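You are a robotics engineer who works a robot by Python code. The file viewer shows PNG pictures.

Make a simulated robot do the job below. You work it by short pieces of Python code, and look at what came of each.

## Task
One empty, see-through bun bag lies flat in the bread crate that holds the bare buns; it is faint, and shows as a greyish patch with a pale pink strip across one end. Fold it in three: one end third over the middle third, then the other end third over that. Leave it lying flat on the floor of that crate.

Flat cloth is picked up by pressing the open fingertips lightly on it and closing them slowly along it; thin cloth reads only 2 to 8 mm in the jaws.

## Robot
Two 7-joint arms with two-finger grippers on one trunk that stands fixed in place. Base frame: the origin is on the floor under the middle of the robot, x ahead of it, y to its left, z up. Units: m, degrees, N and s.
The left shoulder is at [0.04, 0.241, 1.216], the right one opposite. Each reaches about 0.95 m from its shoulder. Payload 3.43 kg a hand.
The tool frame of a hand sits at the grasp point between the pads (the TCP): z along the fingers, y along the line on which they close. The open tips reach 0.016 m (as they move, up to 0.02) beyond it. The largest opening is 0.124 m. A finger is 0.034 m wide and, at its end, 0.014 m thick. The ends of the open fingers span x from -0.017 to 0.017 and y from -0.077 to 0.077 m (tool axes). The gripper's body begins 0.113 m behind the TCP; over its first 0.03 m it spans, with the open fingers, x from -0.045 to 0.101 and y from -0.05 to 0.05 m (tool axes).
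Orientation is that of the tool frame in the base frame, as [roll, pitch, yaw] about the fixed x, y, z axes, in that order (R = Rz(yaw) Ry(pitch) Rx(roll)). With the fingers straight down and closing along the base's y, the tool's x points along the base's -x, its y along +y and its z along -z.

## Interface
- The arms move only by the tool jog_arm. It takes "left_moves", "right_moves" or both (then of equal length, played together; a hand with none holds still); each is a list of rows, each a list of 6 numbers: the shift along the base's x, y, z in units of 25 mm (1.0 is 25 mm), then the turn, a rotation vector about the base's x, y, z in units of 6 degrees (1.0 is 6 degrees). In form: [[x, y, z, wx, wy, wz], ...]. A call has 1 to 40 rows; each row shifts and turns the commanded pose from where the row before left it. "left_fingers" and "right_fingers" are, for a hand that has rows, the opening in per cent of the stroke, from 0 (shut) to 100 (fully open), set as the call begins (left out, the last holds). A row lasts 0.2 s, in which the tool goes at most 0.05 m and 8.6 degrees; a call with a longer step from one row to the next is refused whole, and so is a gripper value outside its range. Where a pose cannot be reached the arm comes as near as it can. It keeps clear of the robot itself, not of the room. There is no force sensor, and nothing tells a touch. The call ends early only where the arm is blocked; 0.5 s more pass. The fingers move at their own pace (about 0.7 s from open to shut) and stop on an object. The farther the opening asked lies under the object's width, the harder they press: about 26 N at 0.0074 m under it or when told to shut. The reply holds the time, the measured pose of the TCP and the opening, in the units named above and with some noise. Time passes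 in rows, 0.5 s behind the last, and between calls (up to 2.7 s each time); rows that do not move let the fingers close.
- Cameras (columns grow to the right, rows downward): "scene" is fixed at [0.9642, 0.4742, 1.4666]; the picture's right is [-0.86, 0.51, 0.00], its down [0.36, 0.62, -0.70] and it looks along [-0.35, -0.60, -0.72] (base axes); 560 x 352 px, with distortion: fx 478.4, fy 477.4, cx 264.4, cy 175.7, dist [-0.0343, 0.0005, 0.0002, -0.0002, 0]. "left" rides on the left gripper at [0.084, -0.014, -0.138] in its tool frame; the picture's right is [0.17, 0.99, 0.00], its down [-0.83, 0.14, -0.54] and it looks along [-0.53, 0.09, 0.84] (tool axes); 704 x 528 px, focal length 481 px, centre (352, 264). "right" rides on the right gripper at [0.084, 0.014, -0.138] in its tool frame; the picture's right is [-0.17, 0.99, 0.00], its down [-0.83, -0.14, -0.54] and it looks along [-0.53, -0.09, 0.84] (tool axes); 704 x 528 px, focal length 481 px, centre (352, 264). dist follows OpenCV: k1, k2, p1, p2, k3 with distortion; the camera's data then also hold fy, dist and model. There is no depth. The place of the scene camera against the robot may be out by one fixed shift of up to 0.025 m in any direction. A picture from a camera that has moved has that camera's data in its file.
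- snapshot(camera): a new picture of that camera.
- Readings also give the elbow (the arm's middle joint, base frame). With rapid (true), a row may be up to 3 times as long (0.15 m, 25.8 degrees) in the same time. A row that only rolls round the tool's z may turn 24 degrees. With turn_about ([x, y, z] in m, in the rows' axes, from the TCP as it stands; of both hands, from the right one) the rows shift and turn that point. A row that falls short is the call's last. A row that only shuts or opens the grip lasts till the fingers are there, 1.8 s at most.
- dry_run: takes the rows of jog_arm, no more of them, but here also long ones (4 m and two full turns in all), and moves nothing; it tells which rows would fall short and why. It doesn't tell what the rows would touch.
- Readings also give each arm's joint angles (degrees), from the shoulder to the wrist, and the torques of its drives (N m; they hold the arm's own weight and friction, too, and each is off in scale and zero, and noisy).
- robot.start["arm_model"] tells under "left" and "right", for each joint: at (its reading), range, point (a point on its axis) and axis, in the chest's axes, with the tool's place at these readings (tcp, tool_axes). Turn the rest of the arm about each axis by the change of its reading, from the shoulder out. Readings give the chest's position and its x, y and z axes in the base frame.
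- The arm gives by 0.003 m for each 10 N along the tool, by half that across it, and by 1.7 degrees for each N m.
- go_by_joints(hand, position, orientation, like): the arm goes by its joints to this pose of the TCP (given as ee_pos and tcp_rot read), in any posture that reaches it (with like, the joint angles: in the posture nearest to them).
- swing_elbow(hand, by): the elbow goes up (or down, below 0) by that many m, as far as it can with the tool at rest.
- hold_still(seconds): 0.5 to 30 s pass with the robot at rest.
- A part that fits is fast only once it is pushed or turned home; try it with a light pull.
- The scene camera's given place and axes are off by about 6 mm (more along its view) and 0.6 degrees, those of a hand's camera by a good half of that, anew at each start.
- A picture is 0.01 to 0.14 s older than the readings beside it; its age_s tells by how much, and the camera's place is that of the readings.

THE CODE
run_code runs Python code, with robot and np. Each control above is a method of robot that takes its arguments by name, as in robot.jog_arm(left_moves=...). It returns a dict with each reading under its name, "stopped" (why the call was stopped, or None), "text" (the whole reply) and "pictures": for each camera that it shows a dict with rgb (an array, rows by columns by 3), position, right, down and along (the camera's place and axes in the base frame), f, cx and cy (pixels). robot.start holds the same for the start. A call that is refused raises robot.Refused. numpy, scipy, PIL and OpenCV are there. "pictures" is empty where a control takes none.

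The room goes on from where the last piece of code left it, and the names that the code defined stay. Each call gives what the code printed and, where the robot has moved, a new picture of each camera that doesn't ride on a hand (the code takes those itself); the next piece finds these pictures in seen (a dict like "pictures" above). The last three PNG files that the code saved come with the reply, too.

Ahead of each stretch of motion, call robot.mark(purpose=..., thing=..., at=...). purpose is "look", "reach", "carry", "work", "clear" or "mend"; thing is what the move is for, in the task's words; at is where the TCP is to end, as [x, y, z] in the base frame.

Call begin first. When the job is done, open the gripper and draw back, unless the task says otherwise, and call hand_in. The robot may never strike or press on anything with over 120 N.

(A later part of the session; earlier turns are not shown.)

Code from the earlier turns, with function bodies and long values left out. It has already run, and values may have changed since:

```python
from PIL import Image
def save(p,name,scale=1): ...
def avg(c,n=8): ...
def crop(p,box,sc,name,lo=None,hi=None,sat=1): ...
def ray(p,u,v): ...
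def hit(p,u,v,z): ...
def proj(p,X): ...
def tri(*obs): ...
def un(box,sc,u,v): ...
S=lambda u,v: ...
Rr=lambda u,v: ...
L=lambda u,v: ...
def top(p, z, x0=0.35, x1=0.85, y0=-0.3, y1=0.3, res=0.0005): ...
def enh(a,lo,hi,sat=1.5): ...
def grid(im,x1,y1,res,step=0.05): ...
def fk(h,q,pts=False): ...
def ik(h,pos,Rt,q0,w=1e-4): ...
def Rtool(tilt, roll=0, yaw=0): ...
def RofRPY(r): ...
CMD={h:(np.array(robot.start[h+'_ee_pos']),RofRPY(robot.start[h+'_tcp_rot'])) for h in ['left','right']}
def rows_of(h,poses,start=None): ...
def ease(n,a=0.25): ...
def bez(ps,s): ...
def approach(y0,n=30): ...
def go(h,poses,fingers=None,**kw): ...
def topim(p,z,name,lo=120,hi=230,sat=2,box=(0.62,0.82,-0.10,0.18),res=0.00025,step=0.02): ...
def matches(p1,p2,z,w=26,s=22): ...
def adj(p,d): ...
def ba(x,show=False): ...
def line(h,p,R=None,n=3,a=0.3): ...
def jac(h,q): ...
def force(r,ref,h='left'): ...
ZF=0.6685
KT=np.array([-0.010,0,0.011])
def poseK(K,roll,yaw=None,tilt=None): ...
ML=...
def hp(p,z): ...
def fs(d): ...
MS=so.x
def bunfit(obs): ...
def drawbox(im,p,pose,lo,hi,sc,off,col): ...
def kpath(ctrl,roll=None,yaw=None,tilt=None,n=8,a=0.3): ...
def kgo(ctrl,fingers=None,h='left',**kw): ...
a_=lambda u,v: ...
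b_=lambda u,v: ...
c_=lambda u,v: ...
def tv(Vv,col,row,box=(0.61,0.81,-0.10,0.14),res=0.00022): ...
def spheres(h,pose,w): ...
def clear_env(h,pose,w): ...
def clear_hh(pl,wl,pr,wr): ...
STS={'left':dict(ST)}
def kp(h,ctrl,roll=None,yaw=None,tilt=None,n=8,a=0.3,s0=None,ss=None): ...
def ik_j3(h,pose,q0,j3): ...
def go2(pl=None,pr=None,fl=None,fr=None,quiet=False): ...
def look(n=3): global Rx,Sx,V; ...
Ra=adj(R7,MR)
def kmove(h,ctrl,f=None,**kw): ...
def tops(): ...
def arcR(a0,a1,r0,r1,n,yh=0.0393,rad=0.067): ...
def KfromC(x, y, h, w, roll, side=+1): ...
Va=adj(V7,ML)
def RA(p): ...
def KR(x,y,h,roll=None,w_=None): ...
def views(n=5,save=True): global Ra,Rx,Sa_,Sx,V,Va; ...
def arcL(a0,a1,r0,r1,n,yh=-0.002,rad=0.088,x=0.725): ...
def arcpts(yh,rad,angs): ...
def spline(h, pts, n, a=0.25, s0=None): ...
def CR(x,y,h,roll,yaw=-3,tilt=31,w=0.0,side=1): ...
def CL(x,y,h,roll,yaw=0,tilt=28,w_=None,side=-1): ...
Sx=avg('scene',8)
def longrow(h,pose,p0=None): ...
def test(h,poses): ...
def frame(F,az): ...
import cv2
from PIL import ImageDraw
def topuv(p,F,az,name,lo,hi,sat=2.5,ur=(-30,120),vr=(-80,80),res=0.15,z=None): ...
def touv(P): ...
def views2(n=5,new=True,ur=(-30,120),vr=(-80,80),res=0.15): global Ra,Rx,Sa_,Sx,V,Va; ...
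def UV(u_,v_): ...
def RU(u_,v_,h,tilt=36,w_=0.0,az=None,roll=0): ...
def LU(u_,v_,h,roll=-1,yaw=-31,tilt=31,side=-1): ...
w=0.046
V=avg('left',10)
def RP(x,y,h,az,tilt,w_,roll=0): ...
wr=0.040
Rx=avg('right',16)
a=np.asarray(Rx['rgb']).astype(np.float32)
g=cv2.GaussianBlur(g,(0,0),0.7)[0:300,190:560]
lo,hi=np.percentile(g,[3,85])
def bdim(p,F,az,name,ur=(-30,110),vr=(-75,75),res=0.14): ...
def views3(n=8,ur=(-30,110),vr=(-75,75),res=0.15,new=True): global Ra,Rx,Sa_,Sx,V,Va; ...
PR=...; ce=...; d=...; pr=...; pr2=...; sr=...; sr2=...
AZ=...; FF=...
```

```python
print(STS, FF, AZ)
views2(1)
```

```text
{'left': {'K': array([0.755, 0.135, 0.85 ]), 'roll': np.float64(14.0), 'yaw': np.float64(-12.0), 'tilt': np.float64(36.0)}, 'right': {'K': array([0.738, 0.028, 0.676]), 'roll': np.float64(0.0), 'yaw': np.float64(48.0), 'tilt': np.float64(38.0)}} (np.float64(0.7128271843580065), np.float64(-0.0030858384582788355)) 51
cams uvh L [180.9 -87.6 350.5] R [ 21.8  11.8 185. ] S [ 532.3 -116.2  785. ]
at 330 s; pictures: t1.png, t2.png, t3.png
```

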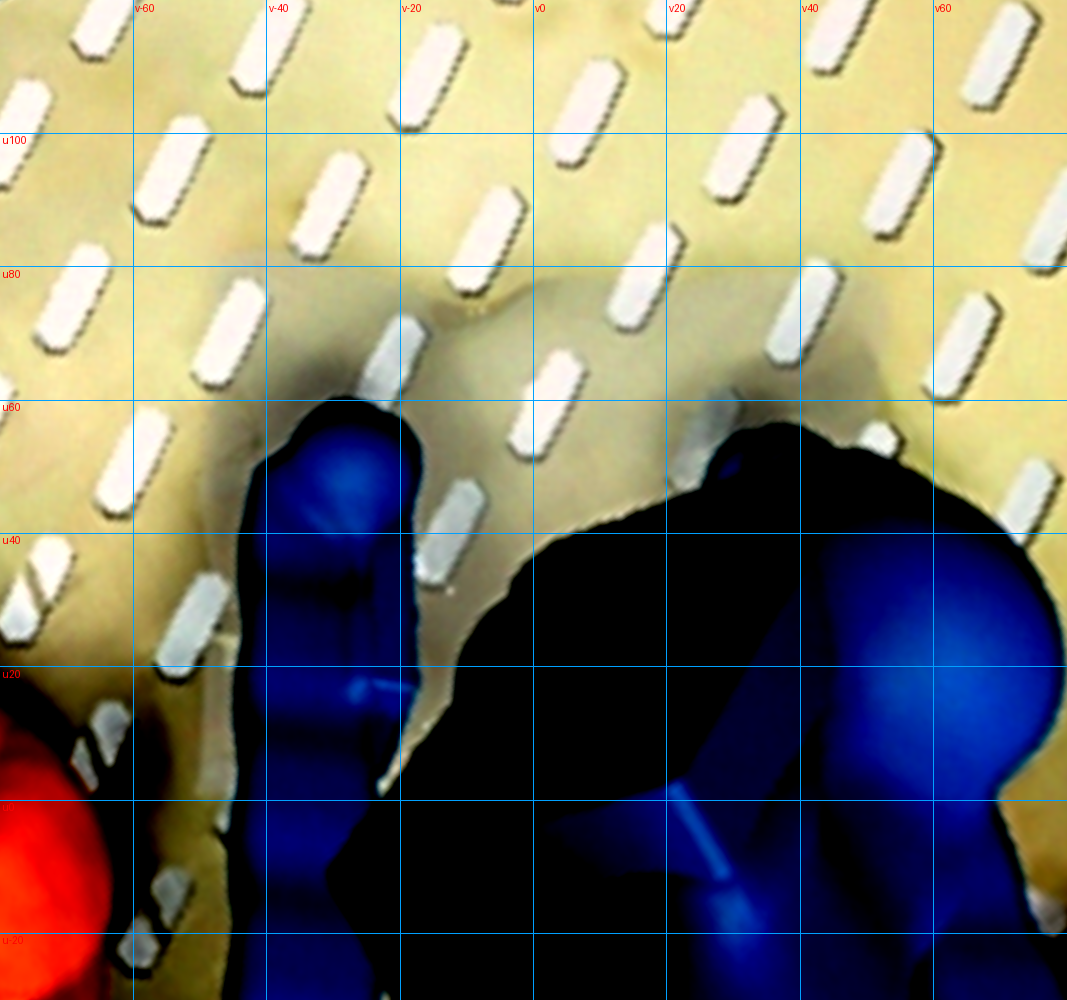

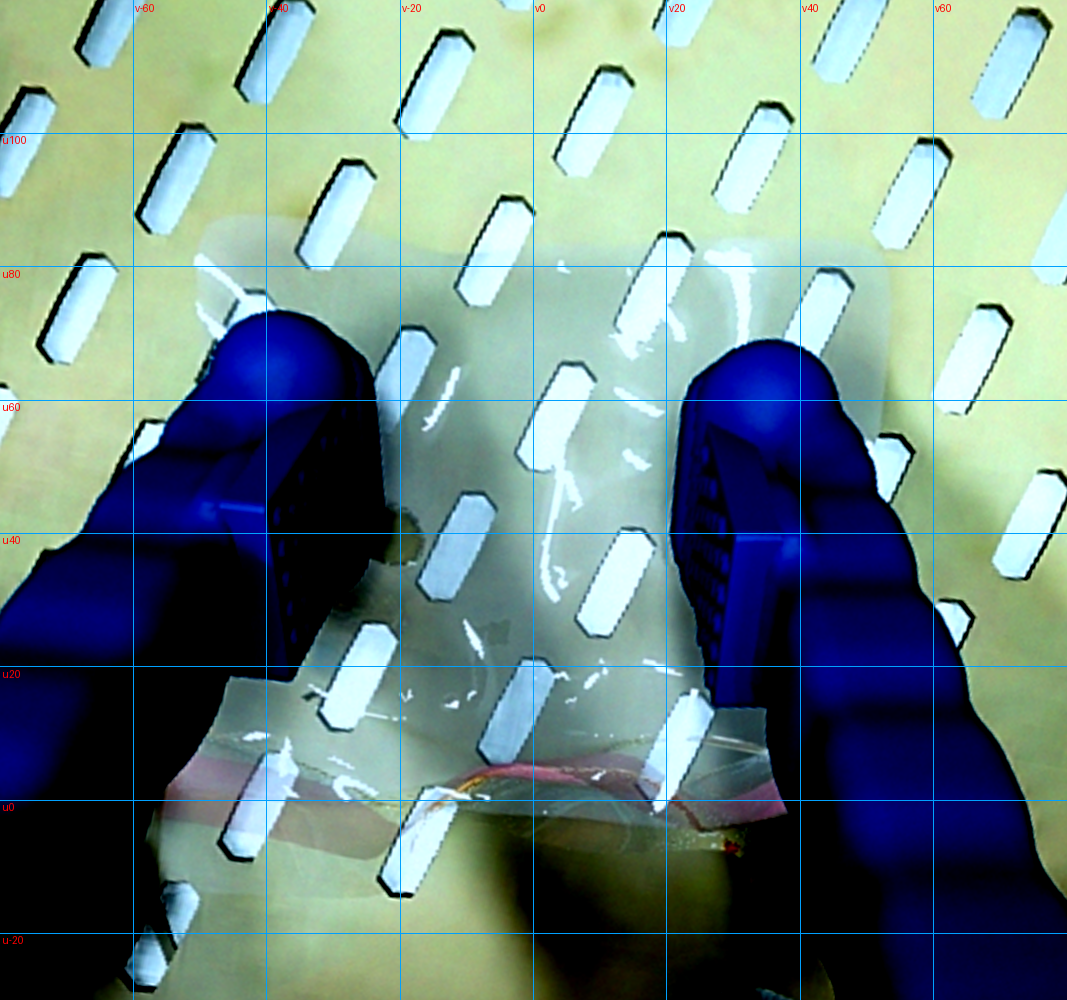

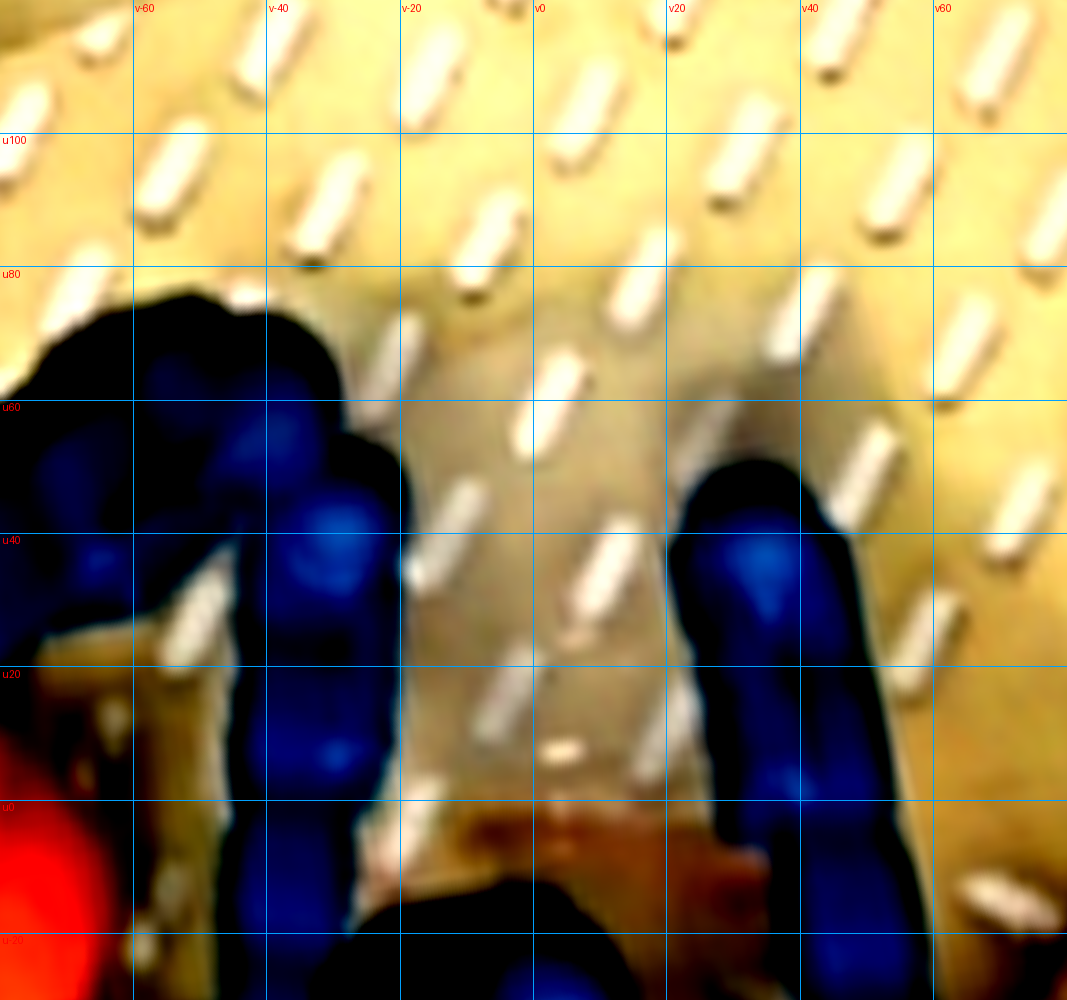

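```python
from PIL import Image
def raw(p,fn,sc=2):
    im=Image.fromarray(np.clip(p['rgb'],0,255).astype(np.uint8)); im=im.resize((im.width*sc,im.height*sc),Image.LANCZOS); im.save(fn)
raw(V,'r1.png'); raw(Rx,'r2.png'); raw(Sx,'r3.png',3)
print(KT)
```

```text
[-0.01   0.     0.011]
at 330 s; pictures: r1.png, r2.png, r3.png
```

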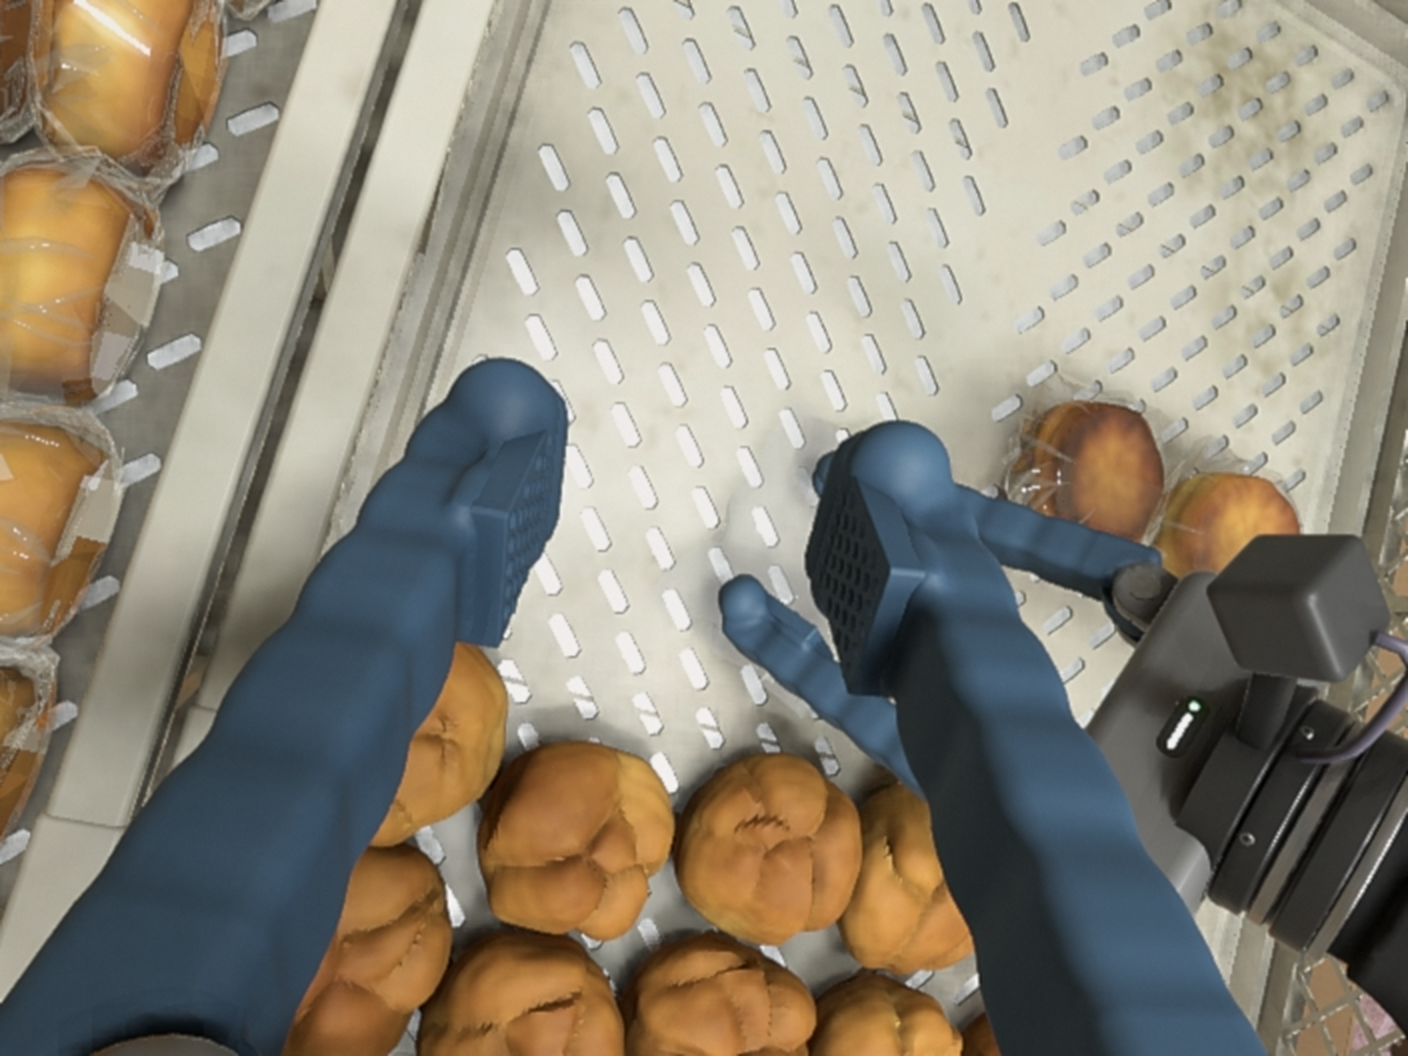

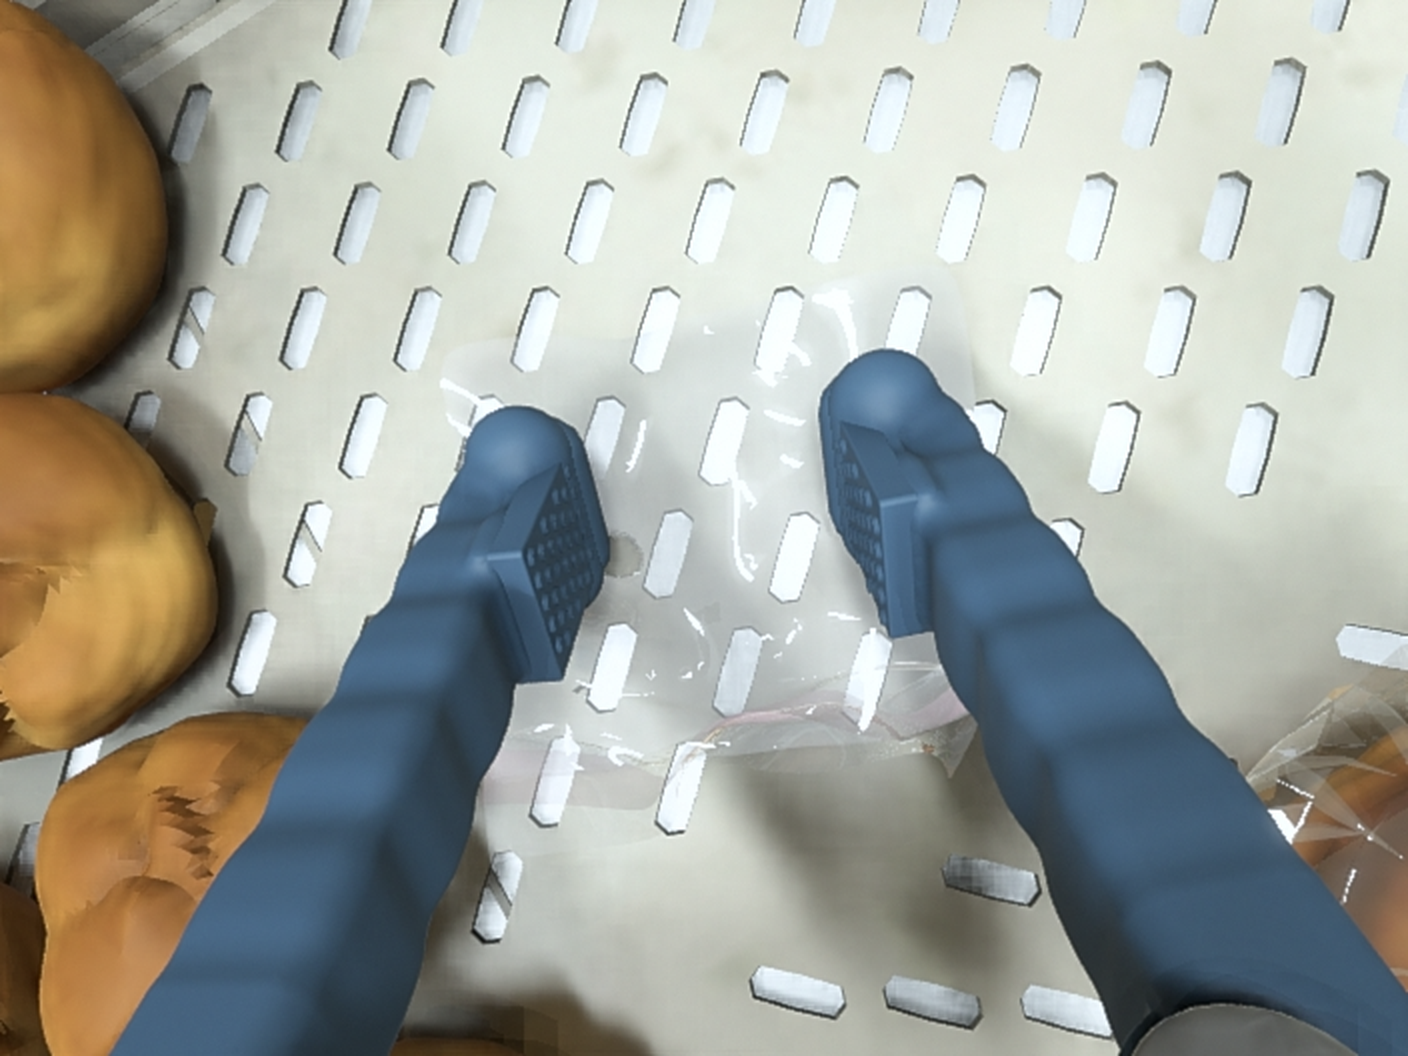

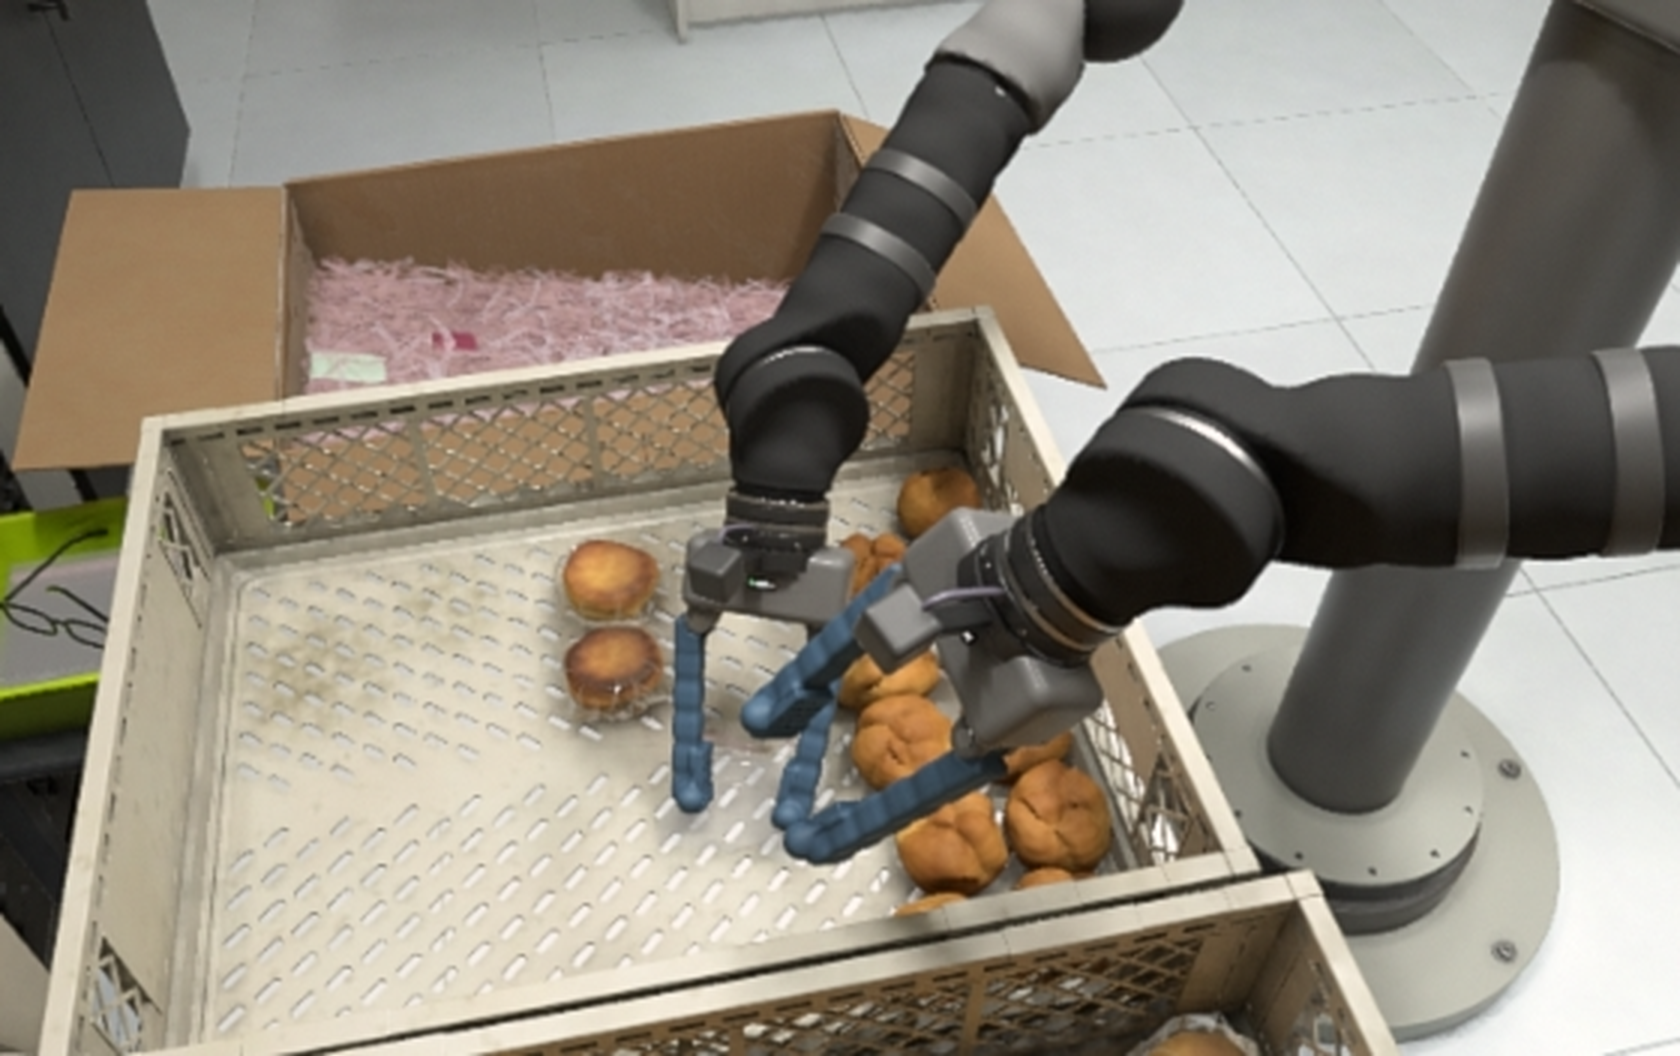

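```python
print(touv(STS['right']['K']), w, wr)
ptsR=[RU(39,0,25,tilt=37,w_=wr),RU(28,0,46,tilt=36,w_=wr),RU(-12,0,48,tilt=36,w_=wr),RU(-32,0,38,tilt=36,w_=wr),RU(-34,0,27,tilt=36,w_=wr)]
pr,sr=spline('right',ptsR,16)
ptsL=[LU(84,-4,90,roll=8,yaw=-22,tilt=33),LU(72,0,35,roll=0,yaw=-30,tilt=31),LU(70,0,12,roll=-3),LU(70,0,3.5,roll=-3)]
pl,sl=spline('left',ptsL,18)
pr2=pr+[pr[-1]]*2
for a,b in zip(pl,pr2): print(clear_env('left',a,w),clear_env('right',b,wr),clear_hh(a,w,b,wr))
print(robot.dry_run(left_moves=rows_of('left',pl),right_moves=rows_of('right',pr2))['text'])
for u_ in (10,20,24,28): print(u_,clear_hh(pl[-1],w,poseK(RU(u_,0,6,w_=wr)[:3],*RU(u_,0,6,w_=wr)[3:]),wr),clear_hh(pl[-1],w,poseK(RU(u_,0,18,w_=wr)[:3],*RU(u_,0,18,w_=wr)[3:]),wr))
```

```text
[40.  -0.   7.5] 0.046 0.04
(136, 12, np.float64(165.9)) (30, 120, np.float64(2.6)) 66
(133, 11, np.float64(161.6)) (32, 120, np.float64(6.5)) 63
(128, 8, np.float64(154.7)) (34, 121, np.float64(12.6)) 59
(122, 8, np.float64(145.1)) (38, 121, np.float64(20.7)) 57
(115, 10, np.float64(133.3)) (41, 124, np.float64(31.2)) 57
(108, 12, np.float64(121.4)) (43, 129, np.float64(40.0)) 61
(102, 14, np.float64(109.5)) (42, 135, np.float64(42.2)) 64
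(97, 15, np.float64(97.6)) (40, 134, np.float64(42.9)) 66
(92, 17, np.float64(85.7)) (38, 131, np.float64(43.4)) 64
(87, 19, np.float64(73.8)) (37, 127, np.float64(43.7)) 65
(84, 21, np.float64(62.2)) (38, 124, np.float64(43.3)) 65
(81, 22, np.float64(50.7)) (32, 120, np.float64(39.3)) 69
(78, 26, np.float64(39.1)) (26, 118, np.float64(33.9)) 70
(74, 29, np.float64(26.5)) (22, 118, np.float64(28.5)) 67
(69, 34, np.float64(14.6)) (19, 116, np.float64(24.3)) 63
(65, 35, np.float64(6.2)) (19, 115, np.float64(22.7)) 61
(63, 35, np.float64(1.1)) (19, 115, np.float64(22.7)) 60
(62, 35, np.float64(-0.8)) (19, 115, np.float64(22.7)) 60
left hand would fall short: row 14, 16, 18 (row 14: joint 7 at its end (1 is at the shoulder); short by 0.007 m and 1.0 degrees; another posture of the arm reaches the last pose)
10 24 20
20 16 11
24 13 7
28 10 4
at 330 s; pictures: scene
```

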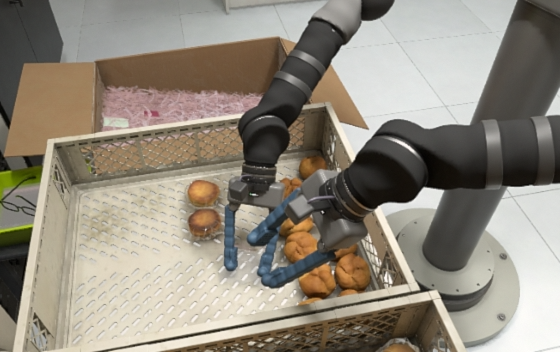

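```python
for yw in (-27,-24,-20):
    ptsL=[LU(84,-4,90,roll=6,yaw=-15,tilt=33),LU(72,0,35,roll=0,yaw=yw+2,tilt=31),LU(70,0,12,roll=-3,yaw=yw),LU(70,0,3.5,roll=-3,yaw=yw)]
    pl,sl=spline('left',ptsL,18)
    print(yw,robot.dry_run(left_moves=rows_of('left',pl))['text'])
    print([clear_env('left',a,w)[1] for a in pl])
    for u_ in (20,24,28): print(u_,clear_hh(pl[-1],w,poseK(RU(u_,0,6,w_=wr)[:3],*RU(u_,0,6,w_=wr)[3:]),wr),clear_hh(pl[-1],w,poseK(RU(u_,0,18,w_=wr)[:3],*RU(u_,0,18,w_=wr)[3:]),wr))
```

```text
-27 every row is in reach
[12, 11, 9, 9, 11, 14, 17, 21, 24, 28, 31, 31, 33, 35, 39, 40, 40, 40]
20 15 10
24 13 7
28 10 4
-24 every row is in reach
[12, 11, 9, 9, 11, 14, 17, 21, 24, 28, 31, 33, 36, 39, 43, 44, 44, 44]
20 15 10
24 12 7
28 10 4
-20 every row is in reach
[12, 11, 9, 9, 11, 14, 17, 21, 24, 28, 32, 36, 40, 44, 48, 48, 48, 48]
20 15 9
24 12 6
28 10 3
at 330 s; pictures: scene
```

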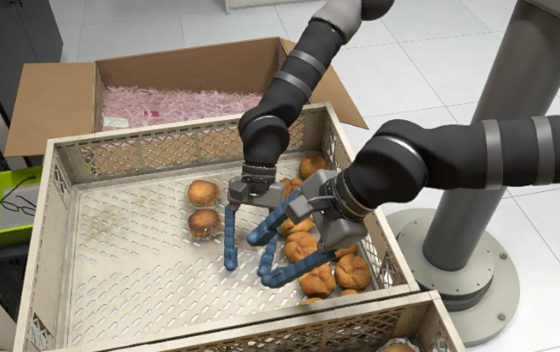

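```python
yw=-26
ptsL=[LU(84,-4,90,roll=6,yaw=-15,tilt=33),LU(72,0,35,roll=0,yaw=yw+2,tilt=31),LU(70,0,12,roll=-3,yaw=yw),LU(70,0,3.5,roll=-3,yaw=yw)]
pl,sl=spline('left',ptsL,16)
pr,sr=spline('right',ptsR,14)
robot.mark(purpose='reach',thing='pink end third of the bun bag (other hand holds the bag)',at=[float(x) for x in pr[-1][0]])
r=go2(pl,pr); STS['left']=sl; STS['right']=sr
views2(5,ur=(-50,100))
```

```text
t 333.2 stopped None
  left K [0.7707 0.0806 0.6798] err [0.5 2.1 4.2] rot [-0.4  0.2  0.9] open 0.0454 q [64, 0, -93, 20, 91, -38, -172] F [-4.5  0.1  5.4]
  right K [ 0.6915 -0.0286  0.6973] err [ 0.1  0.9 -0.2] rot [-0.   0.1 -0.2] open 0.0405 q [77, 12, -127, 57, -72, 17, -18] F [-6.8  1.3  2.9]
cams uvh L [109.1  -4.  185.3] R [-45.   13.6 206.5] S [ 532.3 -116.2  785. ]
at 335 s; pictures: scene, t1.png, t2.png, t3.png
```

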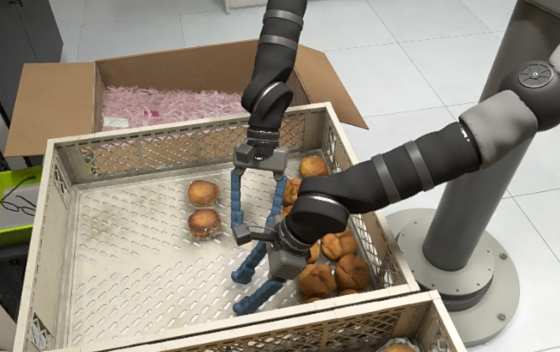

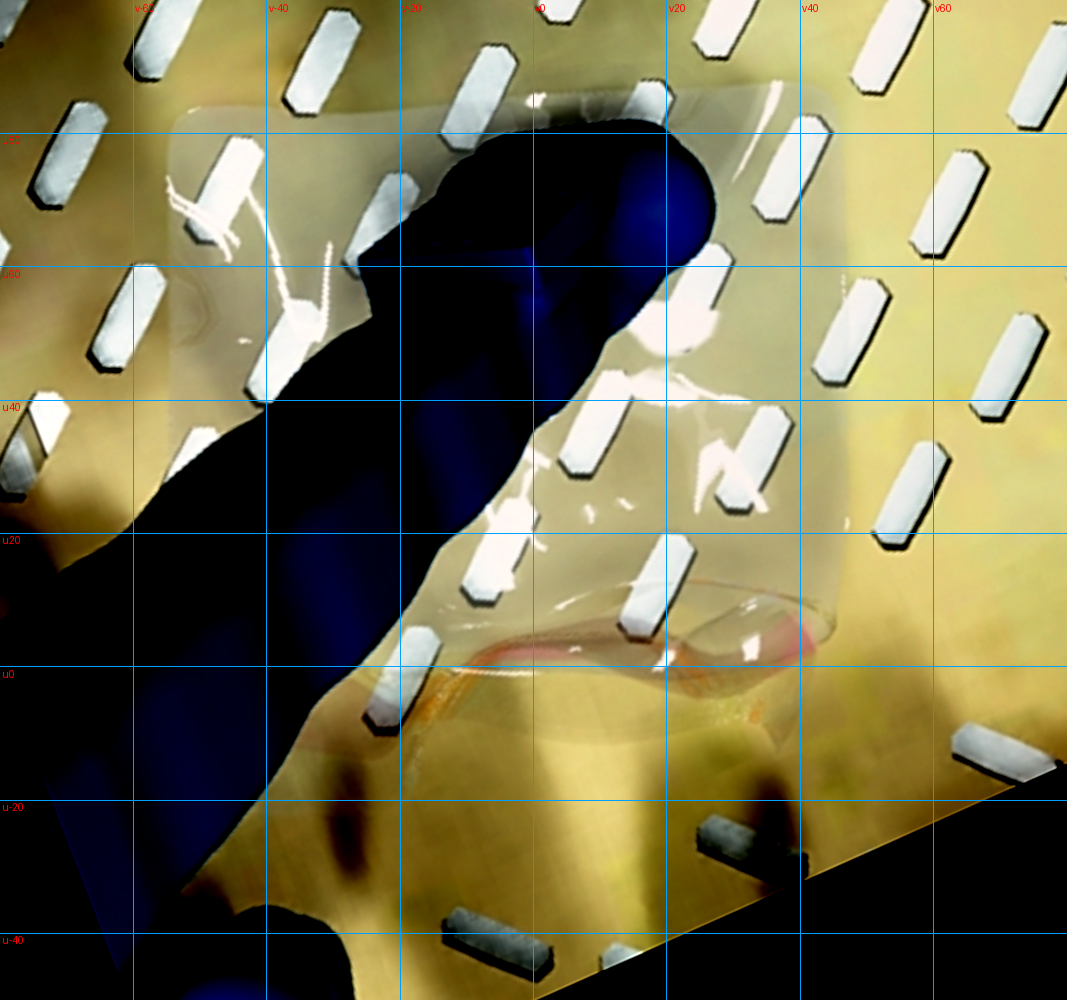

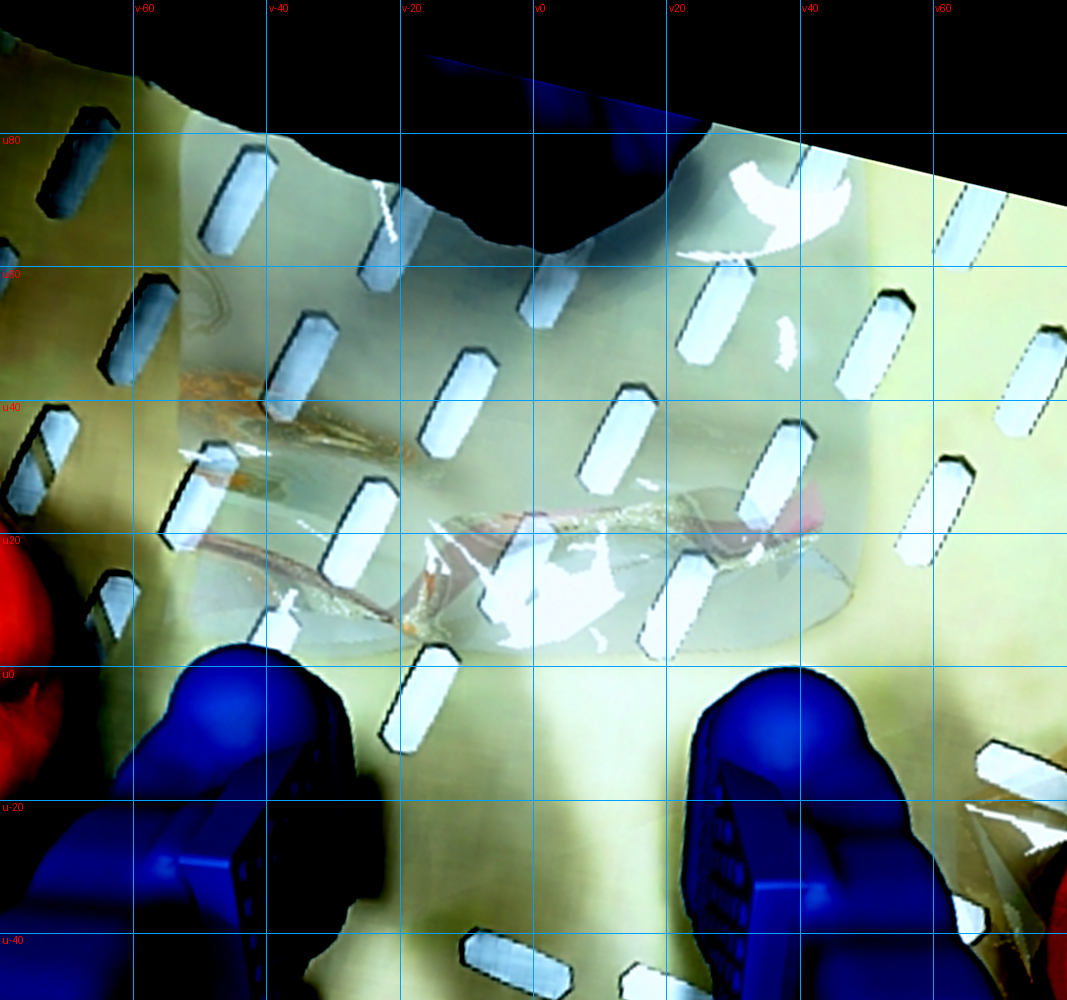

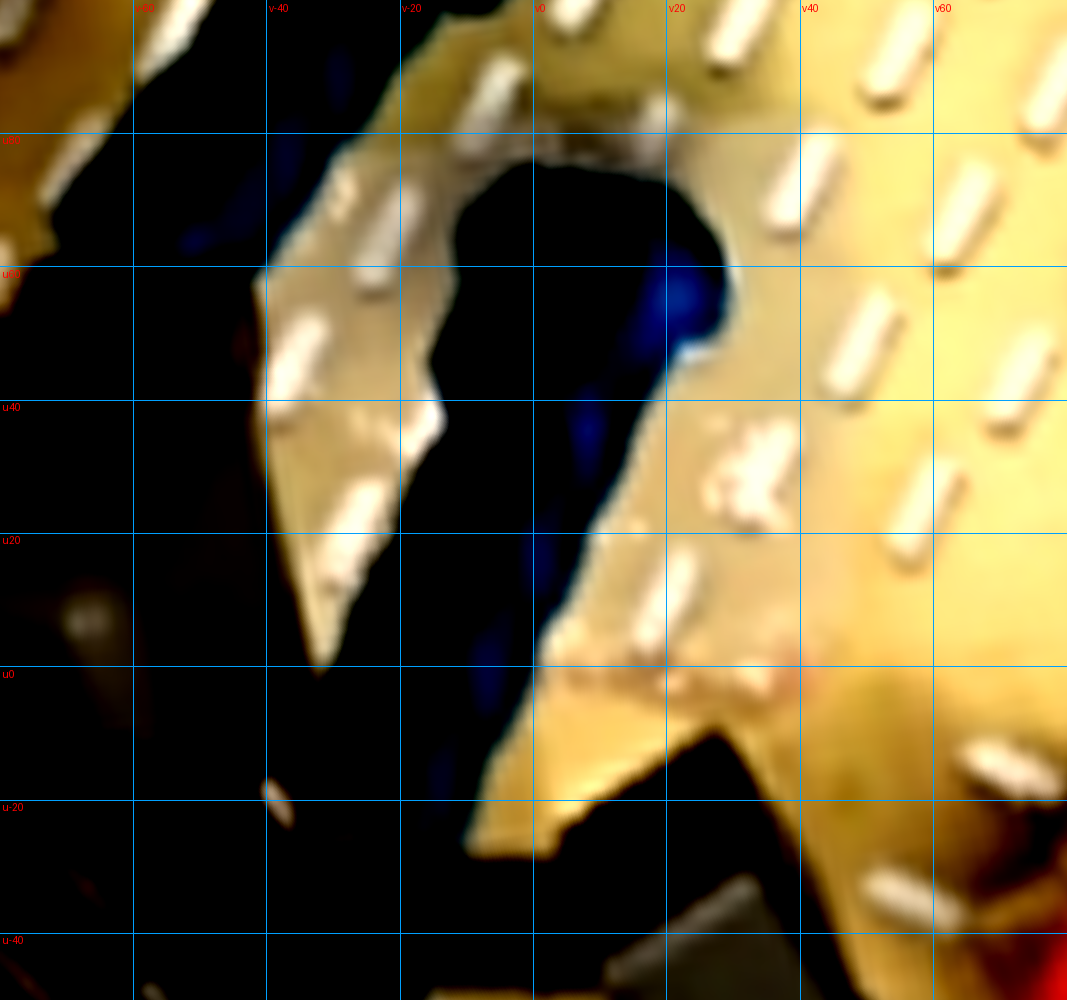

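```python
ptsR=[RU(-12,-3,26,w_=wr),RU(6,-4,24,w_=wr),RU(17,-4,19.5,w_=wr),RU(22,-4,15,w_=wr)]
pr,sr=spline('right',ptsR,13)
print([clear_hh(CMD['left'],w,b,wr) for b in pr],[clear_env('right',b,wr)[0] for b in pr])
robot.mark(purpose='work',thing='pink end third of the bun bag: lay it over the middle third',at=[float(x) for x in pr[-1][0]])
r=go2(None,pr); STS['right']=sr
views2(5,ur=(-30,100))
```

```text
[56, 54, 49, 44, 38, 33, 28, 22, 18, 14, 13, 12, 12] [19, 20, 23, 26, 25, 24, 23, 23, 23, 24, 24, 24, 24]
t 337.5 stopped None
  left K [0.7706 0.0805 0.6798] err [0.5 2.  4.2] rot [-0.4  0.2  1. ] open 0.0454 q [64, 0, -93, 20, 91, -38, -172] F [-4.3 -0.3  4.7]
  right K [0.7237 0.0179 0.6847] err [ 0.2  1.3 -0.8] rot [ 0.   0.2 -0.2] open 0.0405 q [69, 2, -115, 34, -67, 28, -38] F [-2.3  1.4  0.8]
cams uvh L [109.1  -3.9 185.2] R [ 11.3   8.1 193.5] S [ 532.3 -116.2  785. ]
at 337 s; pictures: scene, t1.png, t2.png, t3.png
```

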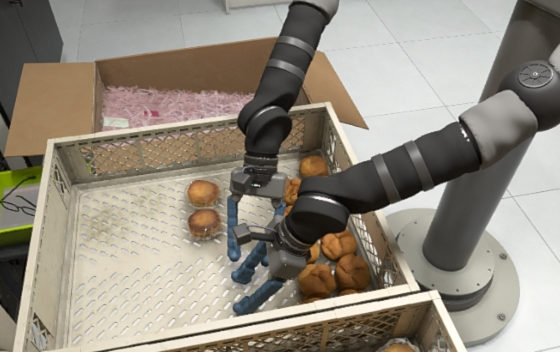

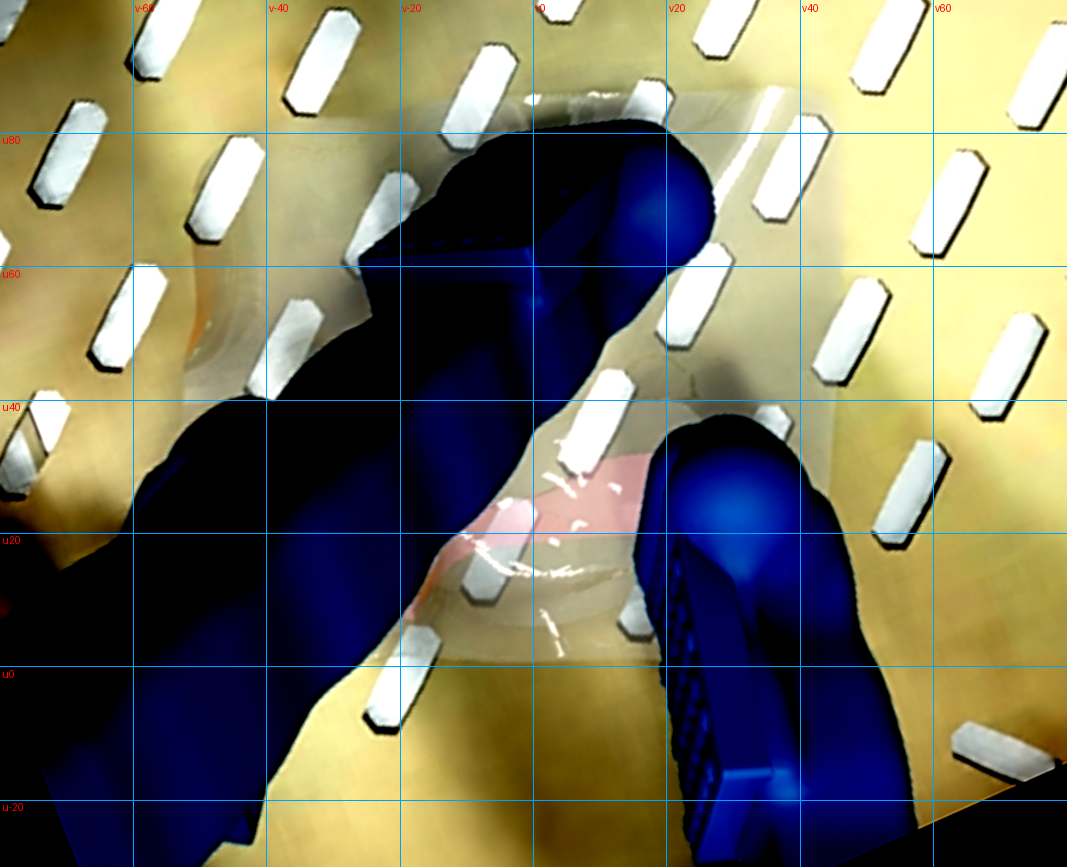

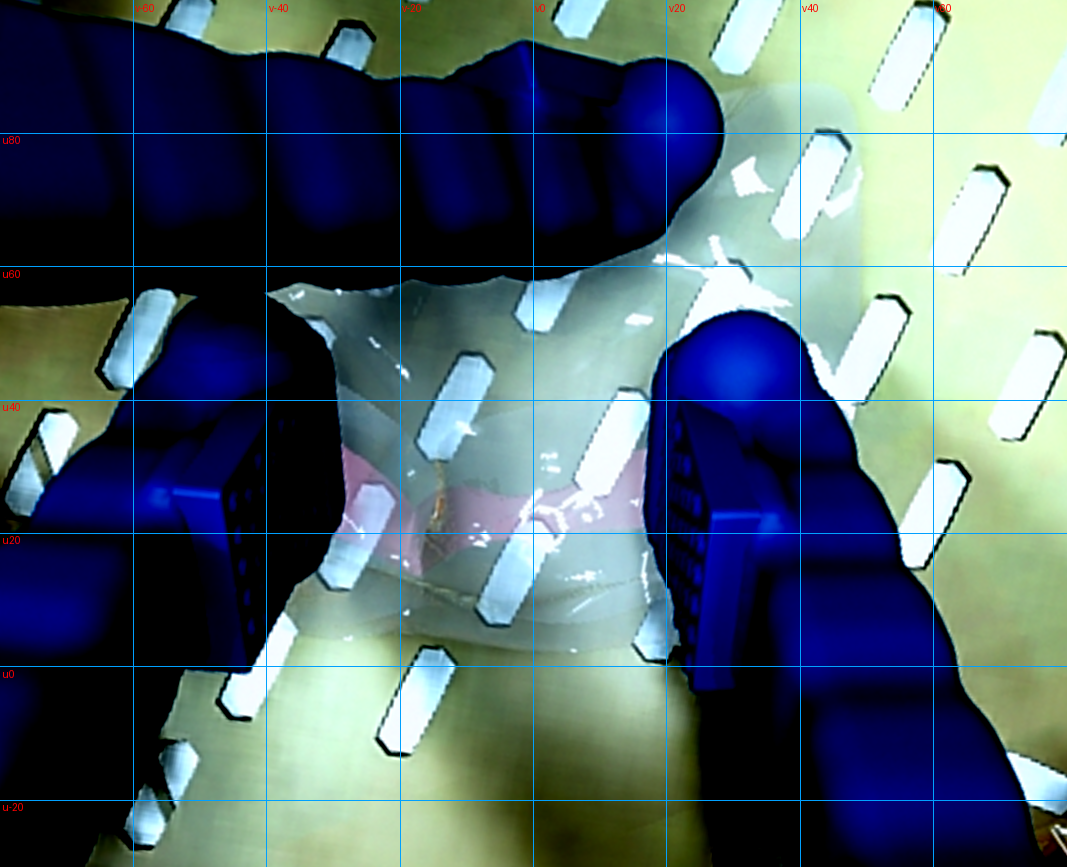

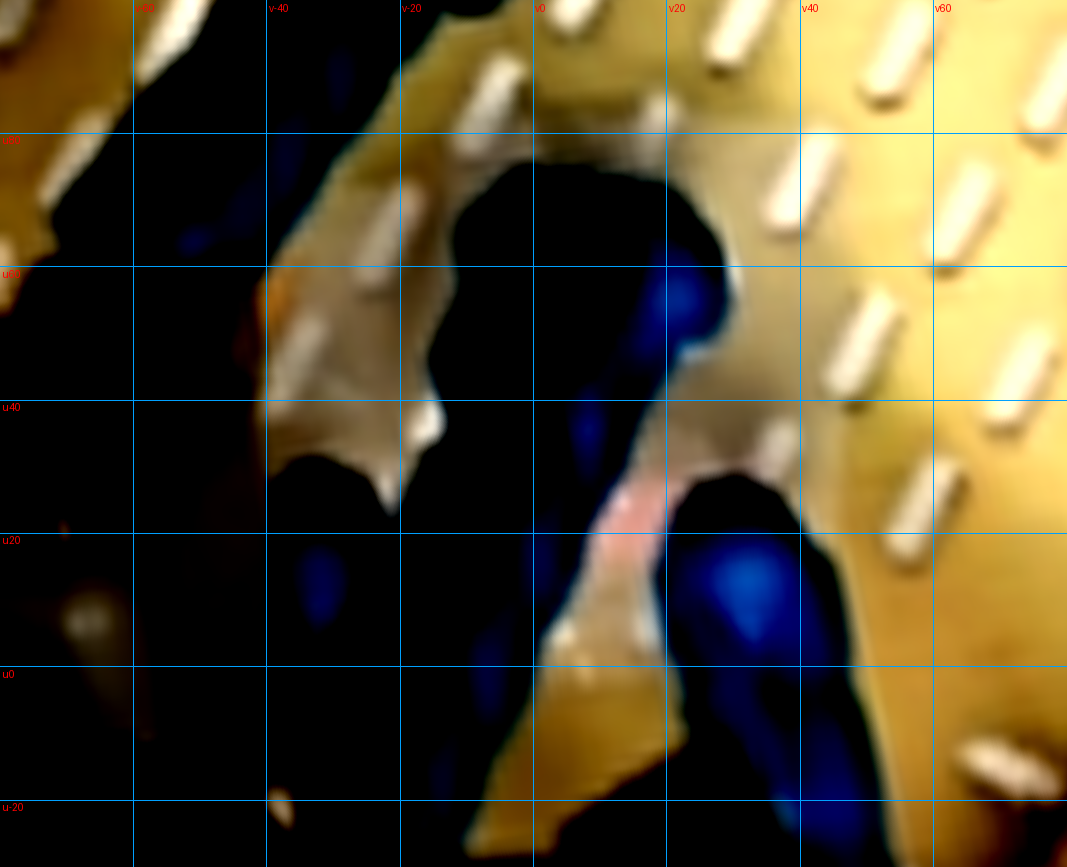

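```python
ptsR=[RU(22.5,-4,9,w_=wr),RU(22.5,-4,3.0,w_=wr)]
pr,sr=spline('right',ptsR,6)
robot.mark(purpose='work',thing='pink end third of the bun bag: press it flat',at=[float(x) for x in pr[-1][0]])
r=go2(None,pr+[pr[-1]]*3); STS['right']=sr
views2(5,ur=(-30,100))
```

```text
t 339.3 stopped None
  left K [0.7705 0.0806 0.6798] err [0.3 2.1 4.2] rot [-0.4  0.   1.2] open 0.0454 q [64, 0, -93, 20, 91, -38, -172] F [-2.6 -0.7  4.2]
  right K [0.724  0.0185 0.6761] err [0.2 1.6 2.6] rot [ 0.1 -0.1 -0.5] open 0.0405 q [67, 0, -113, 30, -66, 30, -42] F [-1.3  2.7  7.3]
cams uvh L [108.9  -4.2 185.3] R [ 10.5   9.8 186.6] S [ 532.3 -116.2  785. ]
at 339 s; pictures: scene, t1.png, t2.png, t3.png
```

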